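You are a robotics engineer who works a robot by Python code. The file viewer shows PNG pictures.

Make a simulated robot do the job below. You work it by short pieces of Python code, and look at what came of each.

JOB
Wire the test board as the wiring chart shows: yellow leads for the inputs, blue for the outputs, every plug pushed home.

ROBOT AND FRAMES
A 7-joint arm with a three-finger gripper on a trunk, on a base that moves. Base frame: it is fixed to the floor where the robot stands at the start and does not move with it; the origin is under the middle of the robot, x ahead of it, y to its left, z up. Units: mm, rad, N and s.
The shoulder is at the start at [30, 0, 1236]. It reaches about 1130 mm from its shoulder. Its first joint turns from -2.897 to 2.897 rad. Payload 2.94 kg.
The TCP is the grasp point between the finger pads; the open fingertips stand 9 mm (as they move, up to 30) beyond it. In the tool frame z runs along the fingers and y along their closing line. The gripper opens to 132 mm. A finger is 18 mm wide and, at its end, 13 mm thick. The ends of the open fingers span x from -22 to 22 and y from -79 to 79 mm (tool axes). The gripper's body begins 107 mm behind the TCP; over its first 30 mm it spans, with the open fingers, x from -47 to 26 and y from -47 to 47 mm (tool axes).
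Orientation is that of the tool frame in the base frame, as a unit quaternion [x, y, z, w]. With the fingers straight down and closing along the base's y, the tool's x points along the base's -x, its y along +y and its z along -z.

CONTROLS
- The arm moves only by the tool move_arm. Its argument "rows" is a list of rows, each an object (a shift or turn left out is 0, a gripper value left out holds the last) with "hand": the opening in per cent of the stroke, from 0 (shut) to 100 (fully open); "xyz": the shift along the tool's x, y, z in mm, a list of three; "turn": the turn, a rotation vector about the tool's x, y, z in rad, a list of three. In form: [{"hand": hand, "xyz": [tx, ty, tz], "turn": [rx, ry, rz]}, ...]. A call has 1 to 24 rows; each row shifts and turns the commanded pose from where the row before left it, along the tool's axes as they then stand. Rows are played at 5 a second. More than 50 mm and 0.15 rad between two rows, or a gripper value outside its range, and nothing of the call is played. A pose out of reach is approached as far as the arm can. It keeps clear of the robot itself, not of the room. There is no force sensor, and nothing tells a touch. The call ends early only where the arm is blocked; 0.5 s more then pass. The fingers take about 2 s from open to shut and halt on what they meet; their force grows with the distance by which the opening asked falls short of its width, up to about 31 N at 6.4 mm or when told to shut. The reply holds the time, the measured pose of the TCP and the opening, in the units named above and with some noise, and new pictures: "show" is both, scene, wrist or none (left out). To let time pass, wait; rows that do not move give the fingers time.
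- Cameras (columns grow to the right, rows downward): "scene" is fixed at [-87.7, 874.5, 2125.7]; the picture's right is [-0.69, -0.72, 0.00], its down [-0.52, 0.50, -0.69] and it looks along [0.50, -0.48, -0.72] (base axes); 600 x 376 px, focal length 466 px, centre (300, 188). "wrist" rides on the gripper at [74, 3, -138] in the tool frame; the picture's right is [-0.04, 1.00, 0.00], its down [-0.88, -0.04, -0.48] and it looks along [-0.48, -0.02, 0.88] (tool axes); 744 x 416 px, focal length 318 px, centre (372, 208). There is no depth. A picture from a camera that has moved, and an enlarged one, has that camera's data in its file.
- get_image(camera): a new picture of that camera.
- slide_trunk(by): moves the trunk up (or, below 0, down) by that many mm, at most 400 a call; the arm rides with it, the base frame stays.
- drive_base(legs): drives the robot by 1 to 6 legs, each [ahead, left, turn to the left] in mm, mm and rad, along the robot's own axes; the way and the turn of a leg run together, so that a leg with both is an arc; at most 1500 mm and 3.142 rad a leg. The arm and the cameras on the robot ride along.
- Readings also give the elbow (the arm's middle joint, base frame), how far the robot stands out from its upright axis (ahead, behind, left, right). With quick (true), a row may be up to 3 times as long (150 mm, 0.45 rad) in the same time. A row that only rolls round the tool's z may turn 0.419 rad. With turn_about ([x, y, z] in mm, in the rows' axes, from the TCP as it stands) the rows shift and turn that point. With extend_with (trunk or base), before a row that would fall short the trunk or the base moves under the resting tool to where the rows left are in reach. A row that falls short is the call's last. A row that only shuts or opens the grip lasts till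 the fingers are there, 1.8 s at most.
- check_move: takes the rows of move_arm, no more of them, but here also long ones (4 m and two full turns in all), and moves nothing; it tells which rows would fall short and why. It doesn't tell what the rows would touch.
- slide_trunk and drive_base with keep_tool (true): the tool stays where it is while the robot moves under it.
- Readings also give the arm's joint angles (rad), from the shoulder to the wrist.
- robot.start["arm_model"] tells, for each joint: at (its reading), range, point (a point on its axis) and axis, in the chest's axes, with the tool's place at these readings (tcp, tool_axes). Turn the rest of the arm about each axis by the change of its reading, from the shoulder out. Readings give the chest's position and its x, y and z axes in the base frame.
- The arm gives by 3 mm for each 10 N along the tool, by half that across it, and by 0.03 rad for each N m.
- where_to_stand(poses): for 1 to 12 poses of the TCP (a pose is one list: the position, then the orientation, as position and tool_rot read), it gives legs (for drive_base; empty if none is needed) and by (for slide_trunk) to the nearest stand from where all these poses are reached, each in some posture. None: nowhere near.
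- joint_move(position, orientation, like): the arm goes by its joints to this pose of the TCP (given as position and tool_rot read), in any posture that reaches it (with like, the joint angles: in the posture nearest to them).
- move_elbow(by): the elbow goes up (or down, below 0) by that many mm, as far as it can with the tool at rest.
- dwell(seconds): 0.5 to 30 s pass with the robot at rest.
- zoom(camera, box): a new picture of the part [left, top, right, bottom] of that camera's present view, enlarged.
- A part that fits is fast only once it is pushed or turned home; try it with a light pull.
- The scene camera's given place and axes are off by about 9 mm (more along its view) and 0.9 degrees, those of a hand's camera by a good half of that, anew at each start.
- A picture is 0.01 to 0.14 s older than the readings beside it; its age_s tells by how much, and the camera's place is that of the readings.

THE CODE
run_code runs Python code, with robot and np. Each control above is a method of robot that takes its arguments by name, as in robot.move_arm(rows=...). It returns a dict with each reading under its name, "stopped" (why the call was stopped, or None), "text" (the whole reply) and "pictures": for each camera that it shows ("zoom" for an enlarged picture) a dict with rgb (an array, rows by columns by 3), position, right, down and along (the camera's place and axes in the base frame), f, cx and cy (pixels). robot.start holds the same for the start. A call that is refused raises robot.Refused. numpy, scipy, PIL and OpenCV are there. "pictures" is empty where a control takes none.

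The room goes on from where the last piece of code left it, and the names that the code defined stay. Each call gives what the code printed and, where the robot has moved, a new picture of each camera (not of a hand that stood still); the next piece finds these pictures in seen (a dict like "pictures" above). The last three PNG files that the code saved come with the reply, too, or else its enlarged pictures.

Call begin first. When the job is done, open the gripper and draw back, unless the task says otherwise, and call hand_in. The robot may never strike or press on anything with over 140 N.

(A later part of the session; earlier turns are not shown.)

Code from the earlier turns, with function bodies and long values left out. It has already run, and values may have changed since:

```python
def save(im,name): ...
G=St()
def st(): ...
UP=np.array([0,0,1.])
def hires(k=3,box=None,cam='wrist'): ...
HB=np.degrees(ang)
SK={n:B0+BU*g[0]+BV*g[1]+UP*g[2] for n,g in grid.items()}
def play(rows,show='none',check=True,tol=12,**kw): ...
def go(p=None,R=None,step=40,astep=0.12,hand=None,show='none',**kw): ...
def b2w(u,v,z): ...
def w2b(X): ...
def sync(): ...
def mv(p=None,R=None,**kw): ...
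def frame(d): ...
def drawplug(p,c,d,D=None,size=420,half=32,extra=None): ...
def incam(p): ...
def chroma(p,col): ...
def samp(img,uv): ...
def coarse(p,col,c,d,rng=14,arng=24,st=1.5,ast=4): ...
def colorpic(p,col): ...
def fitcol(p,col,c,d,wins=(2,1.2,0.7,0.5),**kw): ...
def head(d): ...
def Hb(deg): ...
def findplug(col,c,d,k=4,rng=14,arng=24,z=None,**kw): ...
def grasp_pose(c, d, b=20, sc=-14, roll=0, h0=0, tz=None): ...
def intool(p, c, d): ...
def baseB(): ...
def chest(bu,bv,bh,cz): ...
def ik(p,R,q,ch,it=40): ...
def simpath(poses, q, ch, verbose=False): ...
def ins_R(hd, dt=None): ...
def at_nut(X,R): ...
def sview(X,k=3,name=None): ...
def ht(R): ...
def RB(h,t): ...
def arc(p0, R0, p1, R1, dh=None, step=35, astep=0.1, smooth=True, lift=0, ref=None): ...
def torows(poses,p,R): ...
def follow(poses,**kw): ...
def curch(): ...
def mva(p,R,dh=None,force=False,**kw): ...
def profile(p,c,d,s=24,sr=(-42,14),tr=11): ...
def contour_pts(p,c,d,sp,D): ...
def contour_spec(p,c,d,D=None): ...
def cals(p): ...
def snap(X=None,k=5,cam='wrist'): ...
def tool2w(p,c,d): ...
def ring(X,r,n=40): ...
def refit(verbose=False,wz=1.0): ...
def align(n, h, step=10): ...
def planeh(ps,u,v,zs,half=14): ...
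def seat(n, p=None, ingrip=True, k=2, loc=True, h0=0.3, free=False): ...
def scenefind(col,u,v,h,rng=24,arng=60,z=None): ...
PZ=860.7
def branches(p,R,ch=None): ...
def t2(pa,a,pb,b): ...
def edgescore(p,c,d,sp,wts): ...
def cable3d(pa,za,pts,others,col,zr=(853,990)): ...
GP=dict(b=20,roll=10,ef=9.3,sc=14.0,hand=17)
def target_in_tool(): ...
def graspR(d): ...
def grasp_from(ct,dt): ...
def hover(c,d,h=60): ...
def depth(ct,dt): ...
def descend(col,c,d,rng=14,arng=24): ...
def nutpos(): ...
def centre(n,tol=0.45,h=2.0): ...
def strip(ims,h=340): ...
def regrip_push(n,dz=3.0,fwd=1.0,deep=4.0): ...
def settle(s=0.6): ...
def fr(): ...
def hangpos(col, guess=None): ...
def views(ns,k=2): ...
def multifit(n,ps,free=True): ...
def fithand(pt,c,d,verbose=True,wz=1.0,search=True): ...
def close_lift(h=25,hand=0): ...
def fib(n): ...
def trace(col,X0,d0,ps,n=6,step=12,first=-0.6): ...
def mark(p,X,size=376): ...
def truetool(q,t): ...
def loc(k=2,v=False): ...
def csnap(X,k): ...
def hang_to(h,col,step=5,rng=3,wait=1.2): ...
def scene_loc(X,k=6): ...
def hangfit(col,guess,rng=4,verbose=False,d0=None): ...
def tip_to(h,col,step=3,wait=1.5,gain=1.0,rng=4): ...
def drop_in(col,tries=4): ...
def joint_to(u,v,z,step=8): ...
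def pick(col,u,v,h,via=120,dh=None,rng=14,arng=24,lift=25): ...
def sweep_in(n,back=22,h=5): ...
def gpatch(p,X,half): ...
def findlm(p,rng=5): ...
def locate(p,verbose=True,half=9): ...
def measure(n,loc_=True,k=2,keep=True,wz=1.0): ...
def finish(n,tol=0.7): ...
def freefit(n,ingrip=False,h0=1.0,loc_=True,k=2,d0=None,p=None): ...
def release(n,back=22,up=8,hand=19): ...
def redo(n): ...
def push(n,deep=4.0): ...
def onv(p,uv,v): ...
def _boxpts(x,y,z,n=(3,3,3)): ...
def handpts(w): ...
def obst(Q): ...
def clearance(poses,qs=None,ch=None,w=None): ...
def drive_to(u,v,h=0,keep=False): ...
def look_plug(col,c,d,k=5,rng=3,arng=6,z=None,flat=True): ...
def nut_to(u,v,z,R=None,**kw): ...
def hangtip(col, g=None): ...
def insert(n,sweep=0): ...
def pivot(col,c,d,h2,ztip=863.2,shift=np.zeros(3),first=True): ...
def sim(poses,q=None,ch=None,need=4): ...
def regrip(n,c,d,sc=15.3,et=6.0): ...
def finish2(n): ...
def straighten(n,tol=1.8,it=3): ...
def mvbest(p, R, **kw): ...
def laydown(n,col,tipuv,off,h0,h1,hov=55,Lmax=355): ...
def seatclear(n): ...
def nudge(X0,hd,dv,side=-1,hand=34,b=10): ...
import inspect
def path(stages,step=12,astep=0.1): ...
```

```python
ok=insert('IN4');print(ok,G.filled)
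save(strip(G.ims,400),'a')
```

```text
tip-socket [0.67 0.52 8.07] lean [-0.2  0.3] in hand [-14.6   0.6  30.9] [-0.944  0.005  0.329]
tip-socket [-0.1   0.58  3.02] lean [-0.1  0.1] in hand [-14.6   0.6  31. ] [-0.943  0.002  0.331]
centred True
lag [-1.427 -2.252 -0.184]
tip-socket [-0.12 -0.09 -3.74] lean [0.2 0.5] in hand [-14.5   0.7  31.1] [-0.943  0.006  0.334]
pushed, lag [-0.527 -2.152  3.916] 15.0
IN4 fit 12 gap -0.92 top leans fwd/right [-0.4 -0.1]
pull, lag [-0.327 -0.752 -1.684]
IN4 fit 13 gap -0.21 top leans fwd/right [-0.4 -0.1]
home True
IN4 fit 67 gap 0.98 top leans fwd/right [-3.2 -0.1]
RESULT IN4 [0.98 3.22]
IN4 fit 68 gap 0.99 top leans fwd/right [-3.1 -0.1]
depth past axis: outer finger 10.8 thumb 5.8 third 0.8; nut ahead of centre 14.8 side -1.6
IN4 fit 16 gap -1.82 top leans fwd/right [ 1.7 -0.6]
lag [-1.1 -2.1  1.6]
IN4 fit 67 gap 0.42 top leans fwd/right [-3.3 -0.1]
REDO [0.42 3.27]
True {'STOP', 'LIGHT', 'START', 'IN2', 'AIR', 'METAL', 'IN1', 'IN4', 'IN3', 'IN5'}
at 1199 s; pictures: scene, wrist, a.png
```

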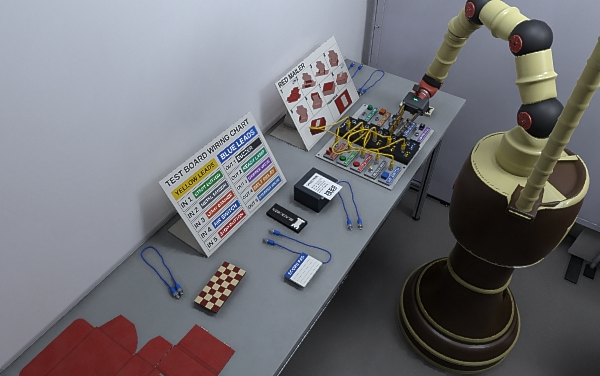

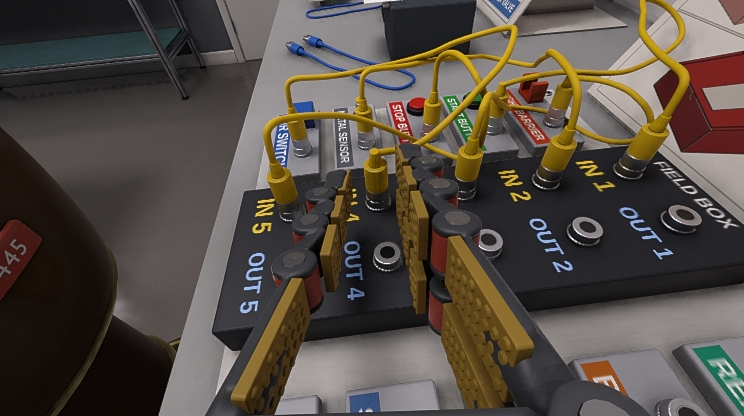

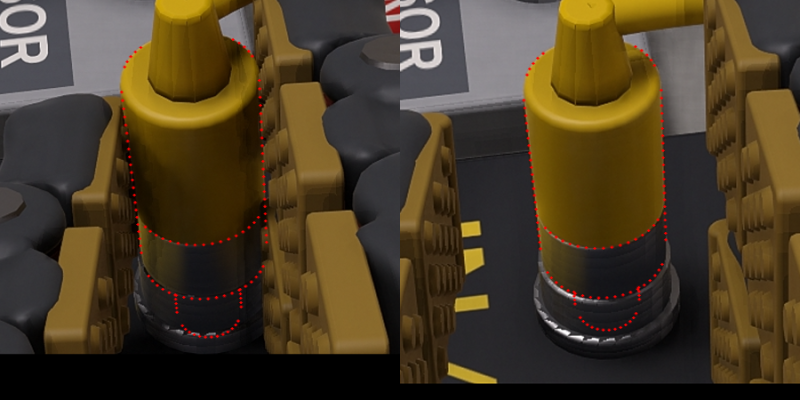

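```python
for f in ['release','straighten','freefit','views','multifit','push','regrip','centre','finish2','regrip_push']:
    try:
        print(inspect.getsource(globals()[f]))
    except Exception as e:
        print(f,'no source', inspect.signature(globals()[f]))
mv(G.p+UP*35-G.R[:,2]*30,step=15);settle(1)
loc();a=csnap(SK['IN4']+UP*12,6);b=snap(SK['IN4']+UP*12,6,'scene')
save(strip([a['rgb'],b['rgb']],400),'a')
```

```text
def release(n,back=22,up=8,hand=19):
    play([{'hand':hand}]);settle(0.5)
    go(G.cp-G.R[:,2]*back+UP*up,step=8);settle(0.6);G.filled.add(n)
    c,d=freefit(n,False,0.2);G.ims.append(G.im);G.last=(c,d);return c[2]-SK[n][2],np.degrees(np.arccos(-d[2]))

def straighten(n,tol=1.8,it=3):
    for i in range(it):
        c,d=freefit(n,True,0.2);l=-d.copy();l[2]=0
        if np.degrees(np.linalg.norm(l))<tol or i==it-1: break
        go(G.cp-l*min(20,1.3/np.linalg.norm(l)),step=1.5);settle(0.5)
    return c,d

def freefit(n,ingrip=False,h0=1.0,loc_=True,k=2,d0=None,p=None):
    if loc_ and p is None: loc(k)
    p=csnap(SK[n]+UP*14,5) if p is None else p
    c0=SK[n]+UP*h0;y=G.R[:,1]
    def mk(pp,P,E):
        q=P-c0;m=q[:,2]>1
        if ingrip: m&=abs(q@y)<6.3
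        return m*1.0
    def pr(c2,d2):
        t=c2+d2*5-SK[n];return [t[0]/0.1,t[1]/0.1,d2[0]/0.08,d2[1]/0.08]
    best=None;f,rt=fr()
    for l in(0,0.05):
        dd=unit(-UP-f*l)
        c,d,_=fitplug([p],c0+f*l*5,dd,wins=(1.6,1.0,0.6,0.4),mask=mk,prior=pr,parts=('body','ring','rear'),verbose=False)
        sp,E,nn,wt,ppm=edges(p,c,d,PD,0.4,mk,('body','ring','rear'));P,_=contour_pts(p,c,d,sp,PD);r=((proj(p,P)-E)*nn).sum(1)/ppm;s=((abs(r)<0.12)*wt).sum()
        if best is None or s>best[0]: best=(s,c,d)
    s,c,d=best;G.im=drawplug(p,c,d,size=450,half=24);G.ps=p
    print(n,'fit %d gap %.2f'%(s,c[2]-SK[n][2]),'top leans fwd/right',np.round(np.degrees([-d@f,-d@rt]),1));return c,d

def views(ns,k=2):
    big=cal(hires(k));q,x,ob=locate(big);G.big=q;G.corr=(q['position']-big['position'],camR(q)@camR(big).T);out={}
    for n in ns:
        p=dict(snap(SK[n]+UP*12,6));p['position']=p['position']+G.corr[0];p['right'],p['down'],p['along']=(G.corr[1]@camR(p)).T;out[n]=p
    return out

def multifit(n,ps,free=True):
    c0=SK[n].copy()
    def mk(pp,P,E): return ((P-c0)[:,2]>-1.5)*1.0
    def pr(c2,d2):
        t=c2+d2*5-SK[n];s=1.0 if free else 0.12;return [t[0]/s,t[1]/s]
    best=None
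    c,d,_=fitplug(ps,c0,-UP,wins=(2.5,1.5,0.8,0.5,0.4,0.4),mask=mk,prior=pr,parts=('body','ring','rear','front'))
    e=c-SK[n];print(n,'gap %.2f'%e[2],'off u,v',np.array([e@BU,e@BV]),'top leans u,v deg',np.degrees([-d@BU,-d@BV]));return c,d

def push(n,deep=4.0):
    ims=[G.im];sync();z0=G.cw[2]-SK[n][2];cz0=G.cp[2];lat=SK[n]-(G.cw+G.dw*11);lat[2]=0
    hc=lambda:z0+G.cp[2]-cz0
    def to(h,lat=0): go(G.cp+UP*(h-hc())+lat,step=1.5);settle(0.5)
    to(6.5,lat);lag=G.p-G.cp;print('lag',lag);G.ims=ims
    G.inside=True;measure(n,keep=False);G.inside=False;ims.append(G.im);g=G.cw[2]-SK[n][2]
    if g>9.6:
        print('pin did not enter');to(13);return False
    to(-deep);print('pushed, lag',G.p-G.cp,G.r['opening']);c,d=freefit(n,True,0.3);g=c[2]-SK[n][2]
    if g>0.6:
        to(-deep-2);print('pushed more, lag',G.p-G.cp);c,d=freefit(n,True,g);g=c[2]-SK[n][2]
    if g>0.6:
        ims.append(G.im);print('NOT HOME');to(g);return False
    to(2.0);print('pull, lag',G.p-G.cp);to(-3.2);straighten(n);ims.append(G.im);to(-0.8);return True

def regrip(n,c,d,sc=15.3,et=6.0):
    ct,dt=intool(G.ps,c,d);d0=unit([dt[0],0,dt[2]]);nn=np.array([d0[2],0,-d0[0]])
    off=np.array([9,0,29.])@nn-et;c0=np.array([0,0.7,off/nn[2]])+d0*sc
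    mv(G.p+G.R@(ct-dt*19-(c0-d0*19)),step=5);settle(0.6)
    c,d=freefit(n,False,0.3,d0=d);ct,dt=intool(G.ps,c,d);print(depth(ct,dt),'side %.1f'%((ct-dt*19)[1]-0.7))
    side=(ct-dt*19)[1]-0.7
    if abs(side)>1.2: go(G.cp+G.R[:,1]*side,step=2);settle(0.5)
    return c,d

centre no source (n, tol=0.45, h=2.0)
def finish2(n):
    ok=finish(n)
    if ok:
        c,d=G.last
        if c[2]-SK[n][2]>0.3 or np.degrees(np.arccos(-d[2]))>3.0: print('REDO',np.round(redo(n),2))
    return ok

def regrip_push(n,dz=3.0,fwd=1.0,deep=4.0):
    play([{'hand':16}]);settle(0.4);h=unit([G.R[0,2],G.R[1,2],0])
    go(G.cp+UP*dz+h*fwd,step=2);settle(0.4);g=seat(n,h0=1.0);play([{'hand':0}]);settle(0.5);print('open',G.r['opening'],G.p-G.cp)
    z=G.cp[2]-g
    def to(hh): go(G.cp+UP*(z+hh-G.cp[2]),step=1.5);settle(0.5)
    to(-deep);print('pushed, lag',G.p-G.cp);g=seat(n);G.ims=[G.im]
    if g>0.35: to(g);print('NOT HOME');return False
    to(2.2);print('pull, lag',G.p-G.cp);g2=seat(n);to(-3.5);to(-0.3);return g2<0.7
at 1201 s; pictures: scene, wrist, a.png
```

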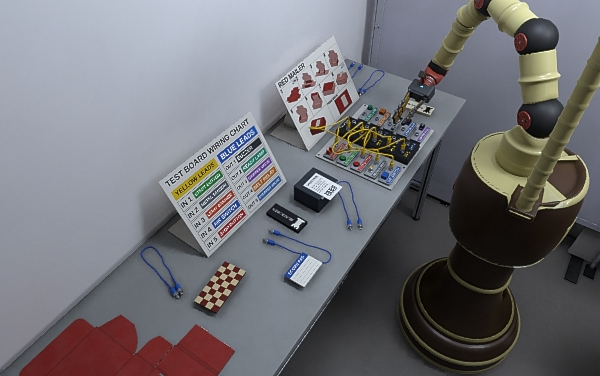

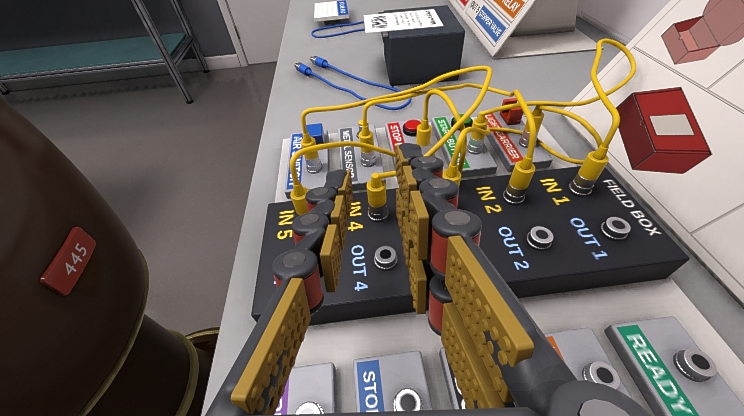

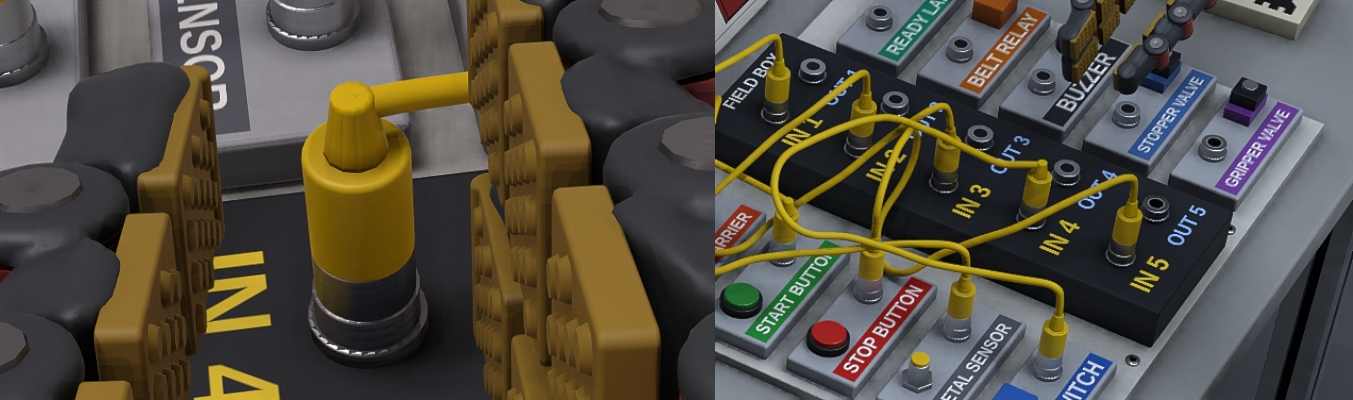

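```python
def fixlean(n,gain=1.0,deep=3.8):
    c,d=freefit(n,False,0.3);c,d=regrip(n,c,d);l=-d.copy();l[2]=0
    play([{'hand':13}]);play([{'hand':0}]);settle(0.5);sync()
    go(G.cp-l*26*gain-UP*1.5,step=1.0);settle(0.4);go(G.cp-UP*(deep-1.5),step=1.0);settle(0.6);print('lag',G.p-G.cp)
    G.ims=[csnap(SK[n]+UP*14,5)['rgb']];go(G.cp+UP*(deep-1.0),step=1.5);settle(0.5);return release(n)
mv(G.p-UP*30+G.R[:,2]*28,step=10);settle(0.8)
print(fixlean('IN4'))
save(strip(G.ims,400),'a')
```

```text
IN4 fit 68 gap 0.51 top leans fwd/right [-3.4 -0.1]
IN4 fit 68 gap -0.04 top leans fwd/right [-2.1 -0.1]
depth past axis: outer finger 9.2 thumb 4.5 third -0.3; nut ahead of centre 16.3 side 0.3
lag [-1.239 -0.144  2.6  ]
IN4 fit 68 gap 0.21 top leans fwd/right [-0.6 -0.8]
(np.float64(0.20772557842076367), np.float64(0.9756207659757083))
at 1215 s; pictures: scene, wrist, a.png
```

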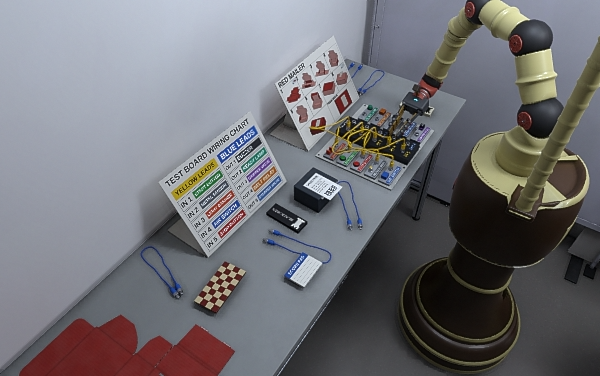

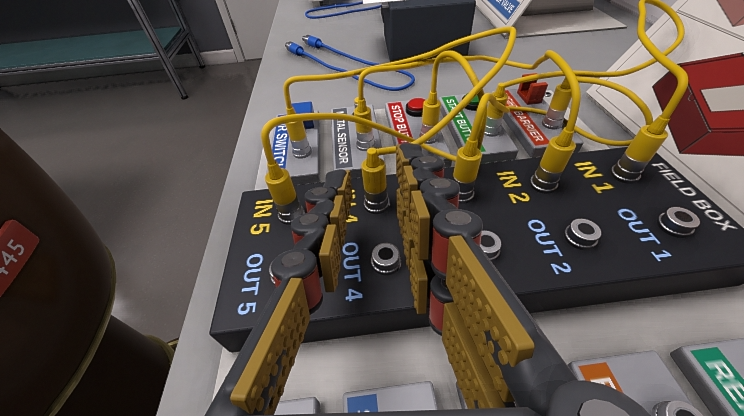

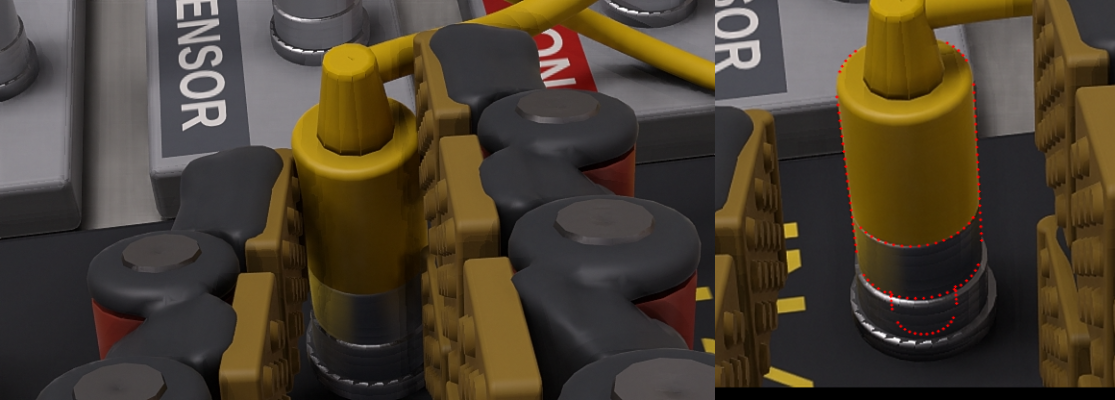

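```python
mv(G.p+UP*60-G.R[:,2]*25,step=15);mva(G.p+UP*130,G.R)
mva(b2w(60,-200,1200),RB(-60,10));settle()
drive_to(-520,-250);st()
mva(b2w(210,-370,1080),RB(0,10));settle();st()
a=hires(2);save(a['rgb'],'b')
save(strip([sview(b2w(280,-350,PZ),6)],500),'a')
```

```text
base [-520.863 -258.23    -0.582] tcp [  82.279 -508.619 1199.   ]
t 1225.9 p [ 929.  -803.3 1199. ] z [ 0.115 -0.127 -0.985] x [-0.647  0.743 -0.171] open 25.2 q [ 0.36   0.155  0.452  1.443 -0.133  0.958  0.78 ] elb [507.6, -714.1, 1618.8] base [285.4, -692.6, 0.213] trunk [-302.0, 238.0]
t 1230.3 p [1022.3 -638.7 1078.4] z [ 0.173  0.031 -0.984] x [-0.96  -0.217 -0.176] open 25.2 q [ 0.161  0.421  0.478  1.278  0.033  0.785 -0.187] elb [605.7, -670.5, 1548.2] base [285.3, -692.4, 0.213] trunk [-302.0, 238.0]
at 1230 s; pictures: scene, wrist, b.png, a.png
```

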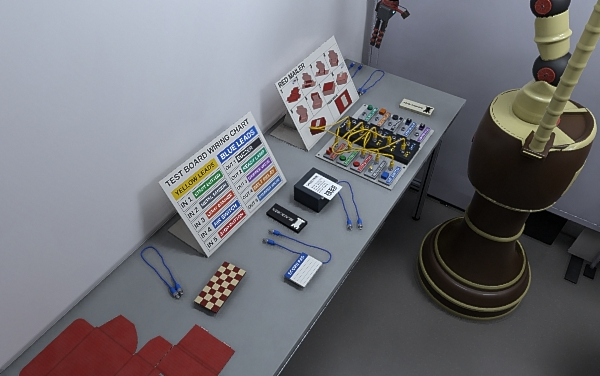

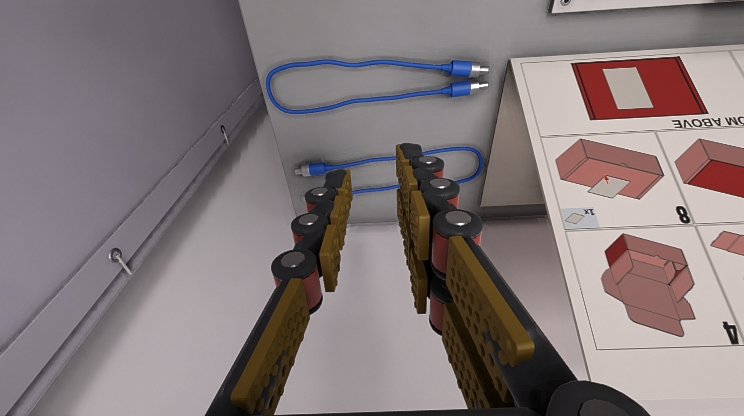

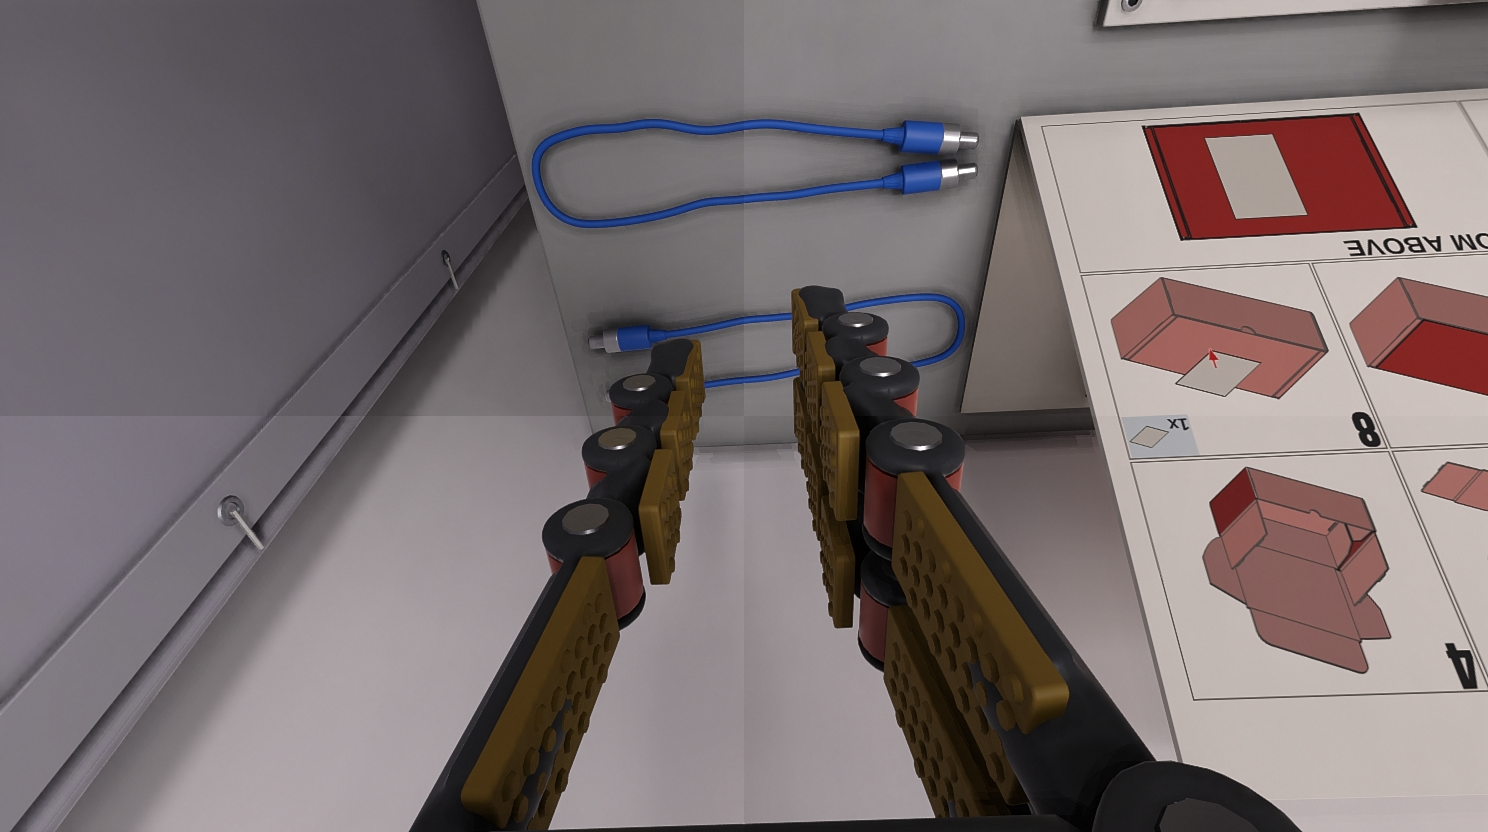

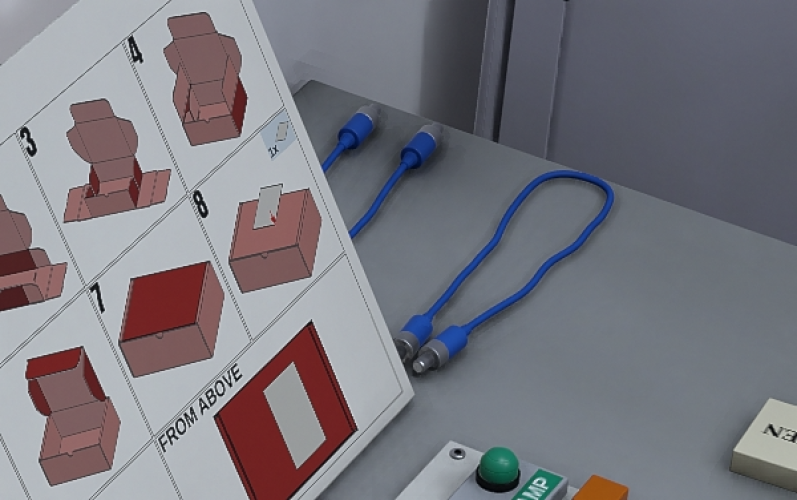

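```python
c,d=scenefind('b',318,-450,-90,rng=16,arng=24);u,v,_=w2b(c)
G.loud=True
ok=pick('b',u,v,head(d)-HB,via=100,rng=16,arng=24);print(ok)
save(strip(G.ims,330),'a')
```

```text
scene 0.91 [ 322.192 -466.833  861.7  ] head -84
sim miss 0.0 margin 0.68 jump 0.18 min|q6| 0.70 clear (84.4, 'walls', 13, 25) end [ 0.13  0.82  0.23  1.05 -0.41  0.83  1.61]
sim miss 0.0 margin 0.69 jump 0.05 min|q6| 0.71 clear (71.3, 'mailer', 3, 190) end [ 0.13  0.94  0.23  1.06 -0.47  0.71  1.69]
score 1.19 nut [ 320.7 -460.3  860.1] head -86.4 pitch -0.2
score 1.19 nut [ 321.  -459.   860.1] head -86.3 pitch 0.2
score 1.16 nut [ 319.8 -459.4  859. ] head -86.5 pitch 0.1
last step [-0.061  1.837 -3.376]
meas-cmd [-0.239 -1.637  0.976] rot [0. 0. 0.]
score 1.16 nut [ 322.  -460.5  858.6] head -86.3 pitch 0.3
depth past axis: outer finger 7.9 thumb 3.5 third -1.0; nut ahead of centre 12.3 side -0.06
correct [-0.668  2.062 -1.763]
score 1.17 nut [ 321.2 -460.   858.9] head -86.4 pitch 0.3
depth past axis: outer finger 10.0 thumb 5.5 third 1.1; nut ahead of centre 15.3
inliers [(46, 111)]
in hand [-14.002   0.462  31.89 ] [-0.938 -0.005  0.348] moved [ 0.348 -0.374  0.294]
opening 14.4 depth past axis: outer finger 9.8 thumb 5.3 third 0.8; nut ahead of centre 14.9
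True
at 1247 s; pictures: scene, wrist, a.png
```

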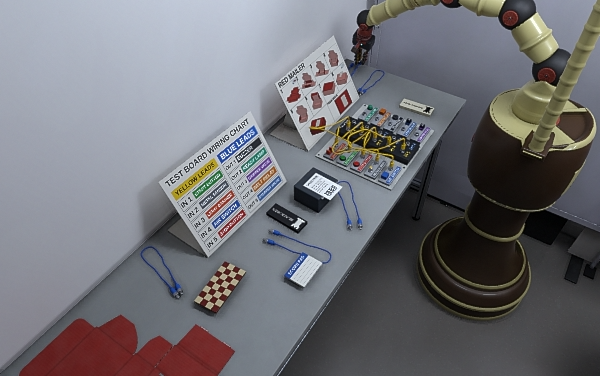

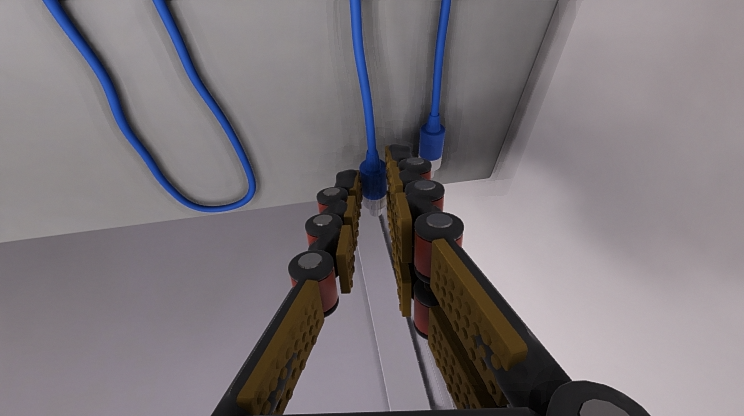

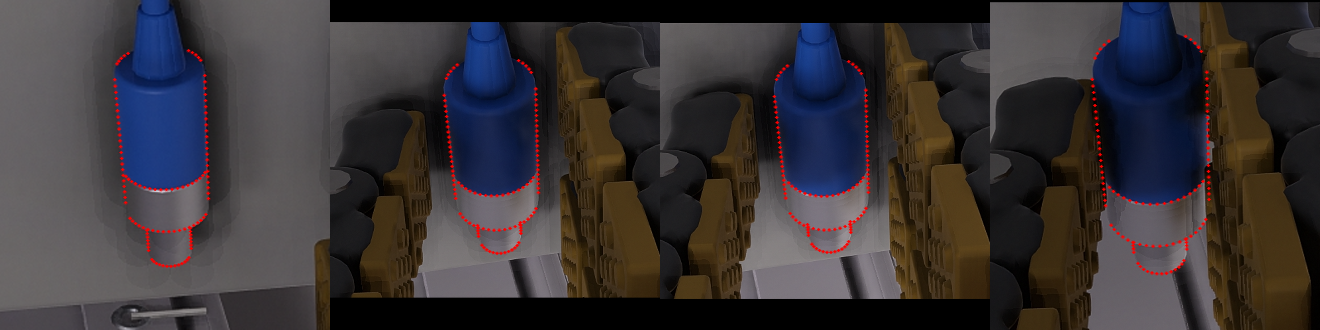

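```python
nut_to(325,-440,1000,step=8);nut_to(330,-410,1130,RB(-86,0),step=8);settle(0.5);ims=[sview(b2w(330,-380,950),4)]
nut_to(325,-440,1290,ins_R(85),step=8);settle(2);ims.append(sview(b2w(330,-380,1050),3));st()
save(strip(ims,400),'a')
```

```text
sim miss 0.0 margin 0.67 jump 0.03 min|q6| 0.70 clear (54.2, 'mailer', 7, 190) end [ 0.09  0.85  0.22  1.05 -0.44  0.84  1.72]
sim miss 0.0 margin 0.46 jump 0.05 min|q6| 0.84 clear (43.4, 'walls', 20, 195) end [0.16 1.06 0.01 0.57 0.   1.5  1.33]
sim miss 64.5 margin 0.04 jump 0.11 min|q6| 1.50 clear (-108.2, 'walls', 25, 195) end [ 0.52  1.33 -0.15  0.34  1.19  1.96  1.44]
Traceback (most recent call last):
  File "code131", line 2, in <module>
    nut_to(325,-440,1290,ins_R(85),step=8);settle(2);ims.append(sview(b2w(330,-380,1050),3));st()
    ~~~~~~^^^^^^^^^^^^^^^^^^^^^^^^^^^^^^^^
  File "code91", line 3, in nut_to
    R=G.R if R is None else R;return mva(at_nut(b2w(u,v,z),R),R,ref=G.ct,**kw)
                                     ~~~^^^^^^^^^^^^^^^^^^^^^^^^^^^^^^^^^^^^^^
RuntimeError: my model refuses this way
at 1257 s; pictures: scene, wrist, 3448_zoom.png
```

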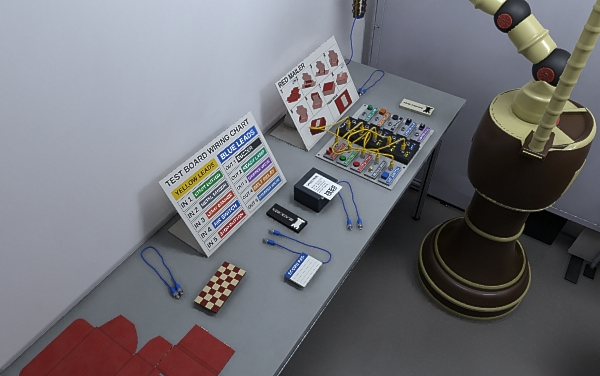

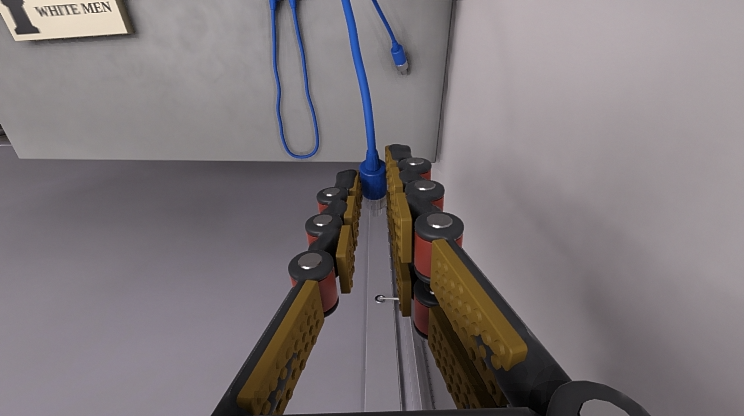

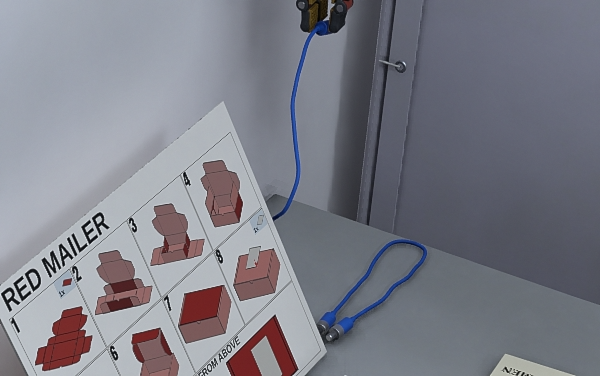

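```python
for tgt in [RB(-120,-15),RB(-130,-25),RB(-140,-35)]:
    P=path([((330,-385,1290),tgt),((100,-410,1290),ins_R(25))],step=12);print(ht(tgt),sim(P))
```

```text
sim miss 10.3 margin 0.19 jump 0.10 min|q6| 0.96 clear (43.2, 'walls', 3, 195) end [ 0.67 -0.17  0.59  1.86  1.58  1.01  0.93]
(np.float64(-120.0), np.float64(-15.000000000000002)) False
sim miss 0.0 margin 0.31 jump 0.07 min|q6| 0.94 clear (43.2, 'walls', 2, 195) end [ 0.67 -0.17  0.59  1.86  1.58  1.01  0.93]
(np.float64(-130.00000000000003), np.float64(-25.000000000000004)) True
sim miss 0.0 margin 0.37 jump 0.07 min|q6| 0.89 clear (43.3, 'walls', 2, 195) end [ 0.67 -0.17  0.59  1.86  1.58  1.01  0.93]
(np.float64(-140.0), np.float64(-35.0)) True
at 1257 s; pictures: none, as the robot has not moved
```

```python
nut_to(330,-400,1290,RB(-140,-35),step=7,astep=0.06);settle(2);ims=[sview(b2w(330,-380,1000),4)]
nut_to(100,-410,1300,ins_R(25),step=10,astep=0.08);settle(2);ims.append(sview(b2w(150,-400,1000),3));st()
save(strip(ims,400),'a')
```

```text
sim miss 0.0 margin 0.35 jump 0.04 min|q6| 1.18 clear (43.3, 'walls', 3, 195) end [0.34 0.63 0.15 0.89 0.57 1.18 1.96]
sim miss 0.0 margin 0.61 jump 0.05 min|q6| 0.91 clear (68.0, 'walls', 0, 7) end [ 0.67 -0.19  0.59  1.86  1.57  1.    0.96]
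t 1276.2 p [ 903.9 -716.6 1322.5] z [ 0.743  0.576 -0.341] x [0.27  0.209 0.94 ] open 14.4 q [ 0.665 -0.246  0.684  1.801  1.562  1.     0.988] elb [386.3, -718.1, 1642.1] base [285.3, -692.4, 0.213] trunk [-302.0, 238.0]
at 1276 s; pictures: scene, wrist, a.png
```

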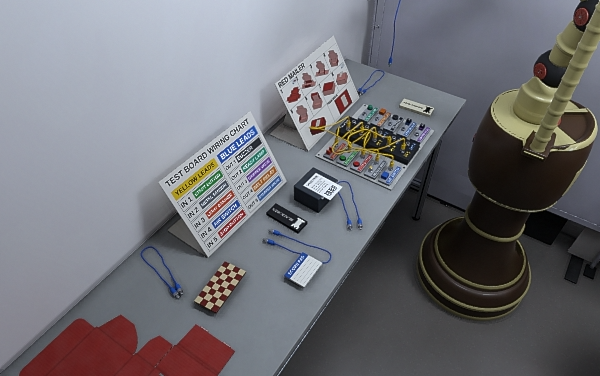

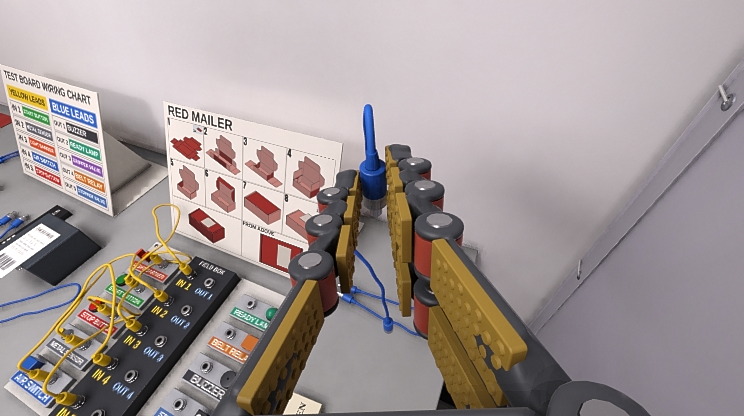

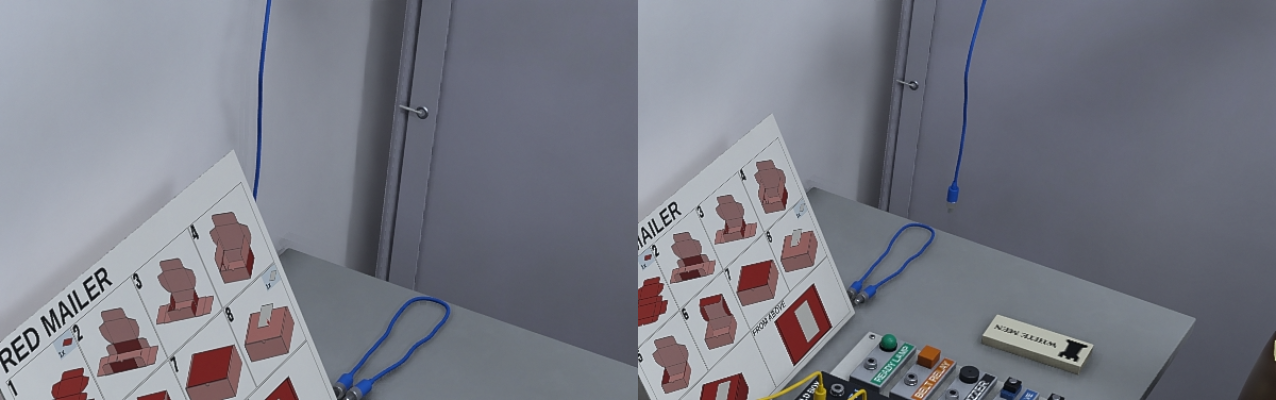

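```python
def seatscan(n,filled,hs=range(-10,101,10),op=25.):
    old=G.filled;G.filled=set(old)|set(filled);G.skip=n;H=handpts(op);s=''
    for h in hs:
        R=ins_R(h);o=obst(w2b(SK[n]+(H-G.ct)@R.T));m=sorted([(round(float(d.min()),1),k) for k,d in o.items() if k not in('fieldbox',)])[0]
        s+=' %d:%.0f(%s)'%(h,m[0],m[1])
    G.skip=None;G.filled=old;print(n,s)
F=[]
for n in ['OUT2','READY','OUT4','BELT','BUZZ','OUT1','OUT5','STOPPER','GRIP','OUT3']:
    seatscan(n,F);F.append(n)
```

```text
OUT2  -10:0(IN5) 0:7(IN4) 10:16(IN2) 20:17(IN2) 30:19(IN2) 40:19(OUT3) 50:19(OUT3) 60:21(OUT3) 70:24(R2) 80:21(R2) 90:21(R2) 100:16(R1)
READY  -10:10(R2) 0:1(R2) 10:0(R2) 20:1(R1) 30:0(R1) 40:0(R1) 50:0(R1) 60:0(R1) 70:0(R1) 80:0(R1) 90:0(R1) 100:0(R1)
OUT4  -10:4(IN5) 0:9(IN5) 10:16(IN4) 20:17(IN4) 30:19(IN4) 40:19(OUT5) 50:18(R5) 60:18(R5) 70:18(R5) 80:18(R5) 90:18(R4) 100:18(R4)
BELT  -10:10(R3) 0:8(R2) 10:4(R2) 20:1(R2) 30:0(R2) 40:0(R2) 50:0(R2) 60:0(R2) 70:0(R2) 80:0(R2) 90:0(R2) 100:1(R2)
BUZZ  -10:10(R4) 0:1(R4) 10:0(R4) 20:1(R3) 30:0(R3) 40:0(R3) 50:0(R3) 60:1(R3) 70:2(R3) 80:2(R3) 90:2(R3) 100:4(R2)
OUT1  -10:0(IN4) 0:0(OUT4) 10:0(OUT2) 20:0(OUT2) 30:0(BUZZ) 40:0(BUZZ) 50:0(BUZZ) 60:5(READY) 70:3(READY) 80:3(READY) 90:10(READY) 100:16(READY)
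OUT5  -10:12(IN5) 0:16(IN5) 10:16(IN5) 20:17(IN5) 30:19(IN5) 40:22(IN5) 50:26(IN5) 60:28(OUT4) 70:21(R5) 80:18(R5) 90:18(R5) 100:18(R5)
STOPPER  -10:10(R5) 0:1(R5) 10:0(R5) 20:1(R4) 30:0(R4) 40:0(R4) 50:0(R4) 60:0(R4) 70:0(R4) 80:0(R4) 90:0(R4) 100:0(R4)
GRIP  -10:10(R5) 0:7(R5) 10:4(R5) 20:1(R5) 30:0(R5) 40:0(R5) 50:0(R5) 60:0(R5) 70:0(R5) 80:0(R5) 90:0(R5) 100:0(R5)
OUT3  -10:0(OUT4) 0:5(OUT4) 10:0(OUT4) 20:0(OUT4) 30:0(GRIP) 40:0(GRIP) 50:0(GRIP) 60:5(BUZZ) 70:3(BUZZ) 80:3(BUZZ) 90:10(BUZZ) 100:12(BELT)
at 1276 s; pictures: none, as the robot has not moved
```

```python
drive_to(-540,60,keep=True);settle(3);st()
X=hangtip('b');off=X-nutpos()
print(branches(at_nut(SK['OUT2'],ins_R(25)),ins_R(25)))
save(strip([sview(X+UP*30,6),snap(X+UP*30,4)['rgb']],400),'a')
```

```text
base [-545.091   59.305   -0.009] tcp [  76.533 -420.974 1322.8  ]
t 1286.4 p [ 904.2 -719.3 1322.5] z [ 0.741  0.578 -0.343] x [0.271 0.21  0.939] open 14.4 q [1.018 0.417 0.454 1.136 1.295 1.33  1.185] elb [428.1, -589.9, 1554.3] base [191.5, -388.4, 0.223] trunk [-302.0, 238.0]
hanging tip [ 148. -393.  957.] score 1.78 from nut [  48.   18. -341.]
[array([ 0.545,  0.675,  0.624,  1.922,  2.18 ,  1.261, -0.077])]
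at 1286 s; pictures: scene, wrist, a.png
```

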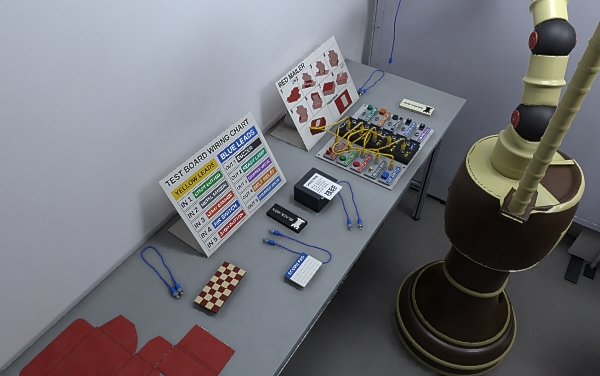

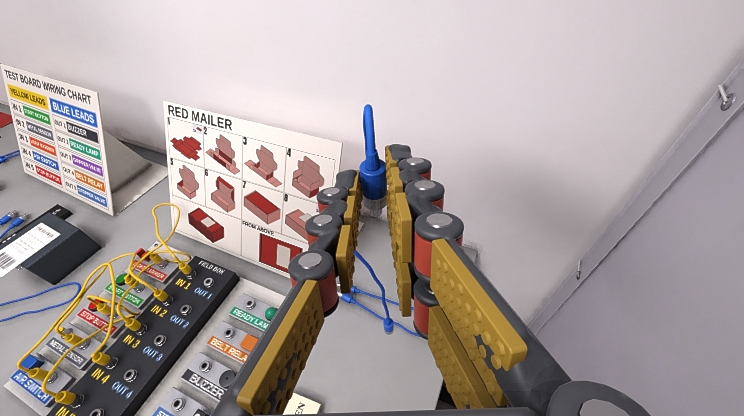

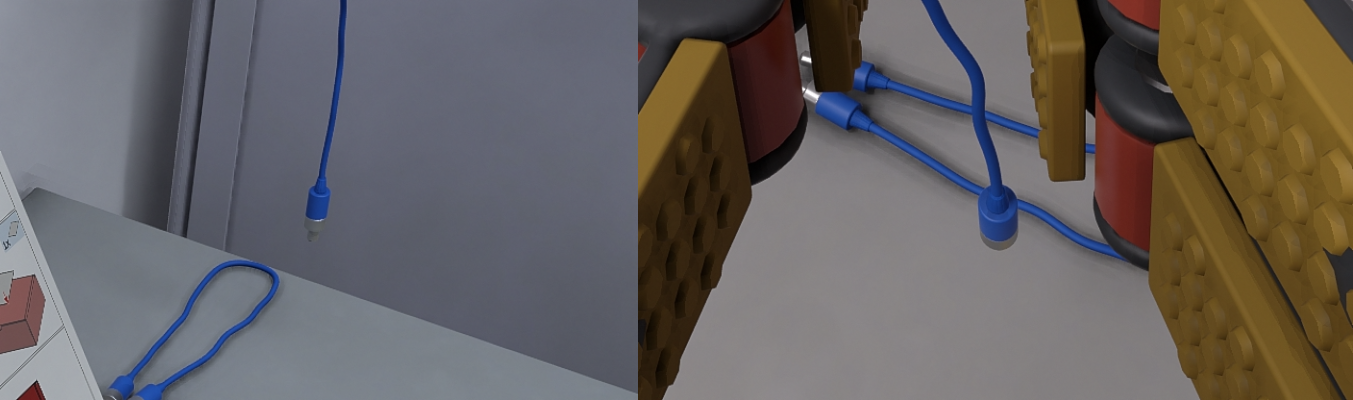

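```python
laydown('OUT2','b',(115,-405),off,25,25,hov=65)
ims=G.ims;measure('OUT2');seatclear('OUT2')
save(strip(ims+[G.im],330),'a')
```

```text
sim miss 0.0 margin 0.68 jump 0.02 min|q6| 1.32 clear (67.4, 'walls', 9, 195) end [1.06 0.53 0.33 1.29 1.3  1.33 1.03]
sim miss 0.0 margin 0.68 jump 0.03 min|q6| 1.31 clear (67.4, 'walls', 7, 195) end [1.06 0.57 0.34 1.3  1.32 1.31 0.96]
sim miss 0.0 margin 0.57 jump 0.05 min|q6| 1.11 clear (42.2, 'IN2', 39, 8) end [0.54 0.47 0.65 1.99 2.15 1.2  0.02]
tip-socket [ 1.07 -0.67 53.98] lean [-0.4 -1. ] in hand [-14.    0.7  31.8] [-0.941  0.005  0.339]
clearance at seat [(3.5, 'fieldbox'), (21.3, 'IN2'), (22.6, 'OUT3'), (33.8, 'IN3')]
at 1305 s; pictures: scene, wrist, a.png
```

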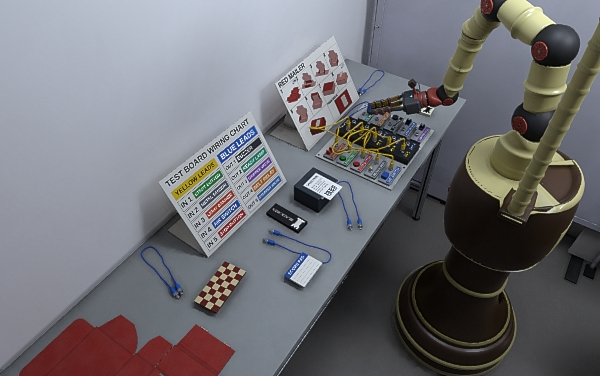

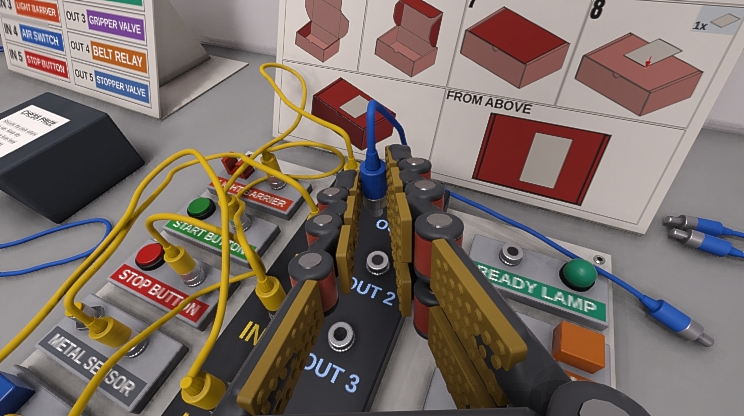

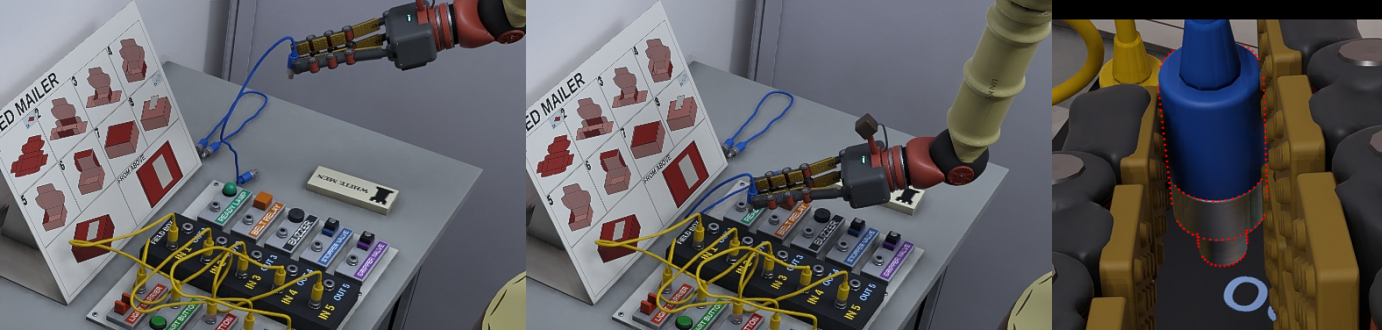

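```python
G.loud=False
def insert(n,sweep=0):
    if sweep: sweep_in(n,sweep)
    else: align(n,10)
    measure(n);ok=finish(n)
    if ok:
        c,d=G.last
        if c[2]-SK[n][2]>0.35 or np.degrees(np.arccos(-d[2]))>2.6: print('FIX',np.round(fixlean(n),2))
    return ok
align('OUT2',25);measure('OUT2');ok=insert('OUT2');print(ok)
save(strip(G.ims,330),'a')
```

```text
tip-socket [-1.11  0.6  25.2 ] lean [-0.6  0.1] in hand [-14.    0.7  31.7] [-0.943  0.001  0.334]
tip-socket [ 1.12 -1.3  11.41] lean [ 0.5 -0.3] in hand [-14.    0.8  31.8] [-0.941  0.008  0.339]
tip-socket [-1.01  1.09  1.77] lean [0.1 0.3] in hand [-14.    0.8  31.8] [-0.941  0.006  0.338]
tip-socket [0.42 0.19 2.24] lean [ 0.  -0.4] in hand [-14.    0.8  31.8] [-0.94   0.007  0.34 ]
centred True
lag [-0.735  1.674  1.937]
tip-socket [-0.59 -0.3  -4.11] lean [-2.1 -1.2] in hand [-14.6   0.8  30.8] [-0.954  0.005  0.299]
pushed, lag [0.965 1.174 4.637] 14.4
OUT2 fit 19 gap -0.13 top leans fwd/right [ 2.3 -0.2]
pull, lag [ 0.765  1.274 -0.863]
OUT2 fit 19 gap -0.24 top leans fwd/right [ 1.3 -0.2]
home True
OUT2 fit 66 gap -0.16 top leans fwd/right [ 1.2 -0.3]
RESULT OUT2 [-0.16  1.25]
True
at 1323 s; pictures: scene, wrist, a.png
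```

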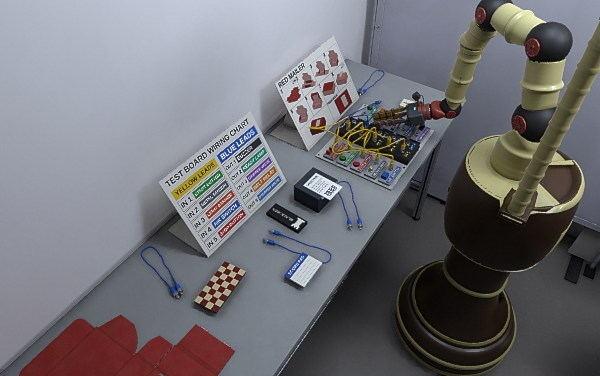

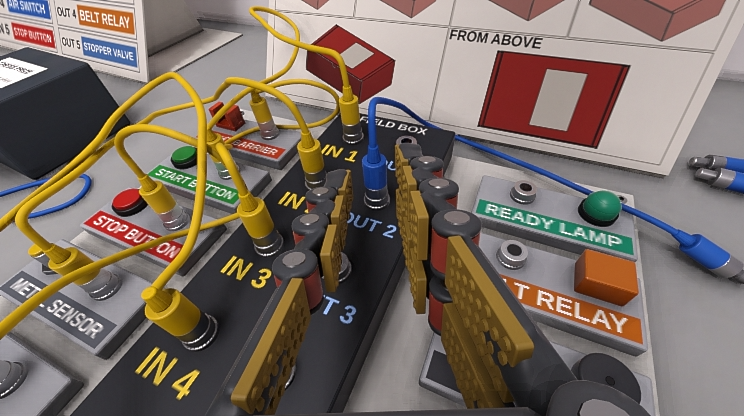

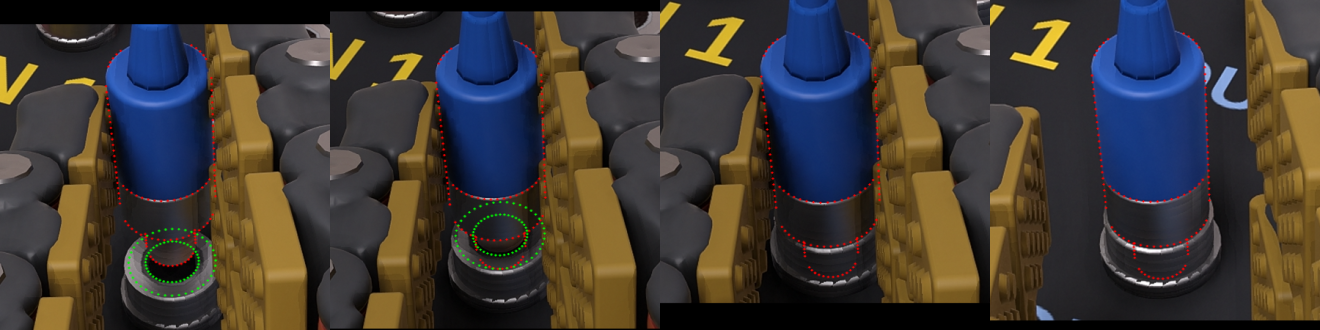

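```python
def retreat(h=110):
    mv(G.p+UP*60-G.R[:,2]*25,step=15);mva(G.p+UP*h,G.R)
retreat();settle(1)
c,d=scenefind('b',100,-250,-110,rng=30,arng=50)
save(strip([G.im,sview(b2w(120,-170,PZ),6)],450),'a')
```

```text
scene 0.98 [ 108.419 -258.217  861.7  ] head -130
at 1327 s; pictures: scene, wrist, a.png
```

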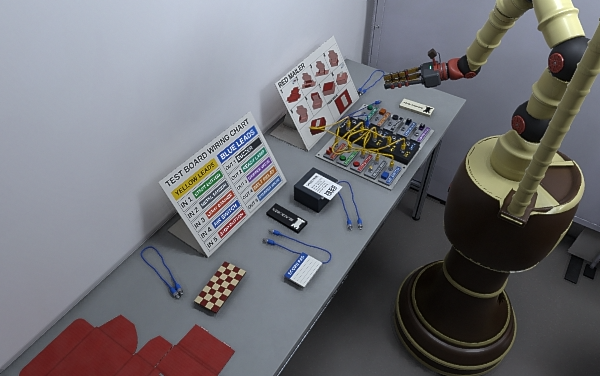

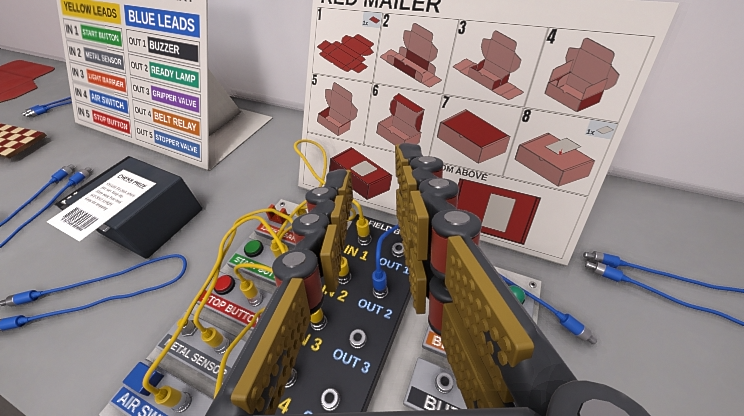

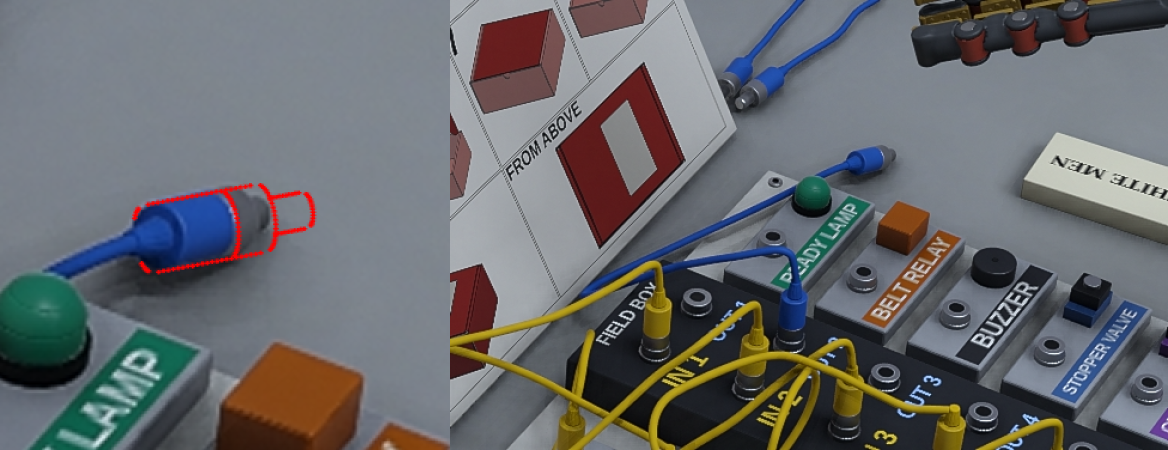

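```python
G.loud=True
hp,hR=hover(c,d);mva(hp+UP*100,hR,astep=0.12);play([{'hand':GP['hand']}]);mva(hp,hR);settle();st()
r=look_plug('b',c,d,rng=14,arng=24,flat=False)
save(strip([G.im,sview(c,6)],450),'a')
```

```text
sim miss 0.0 margin 0.49 jump 0.23 min|q6| 0.59 clear (120.6, 'R1', 15, 9) end [ 0.29  0.61  0.33  1.29 -0.48  0.95  2.3 ]
sim miss 0.0 margin 0.60 jump 0.04 min|q6| 0.82 clear (47.3, 'R1', 3, 19) end [ 0.29  0.74  0.34  1.3  -0.54  0.82  2.4 ]
t 1333.9 p [ 905.9 -529.9  947.4] z [-0.01  -0.377 -0.926] x [ 0.484  0.809 -0.335] open 22.4 q [ 0.288  0.747  0.302  1.347 -0.552  0.803  2.409] elb [590.2, -406.7, 1474.8] base [191.5, -388.4, 0.223] trunk [-302.0, 238.0]
score 1.10 nut [ 115.  -250.5  858.6] head -102.7 pitch -18.8
at 1334 s; pictures: scene, wrist, a.png
```

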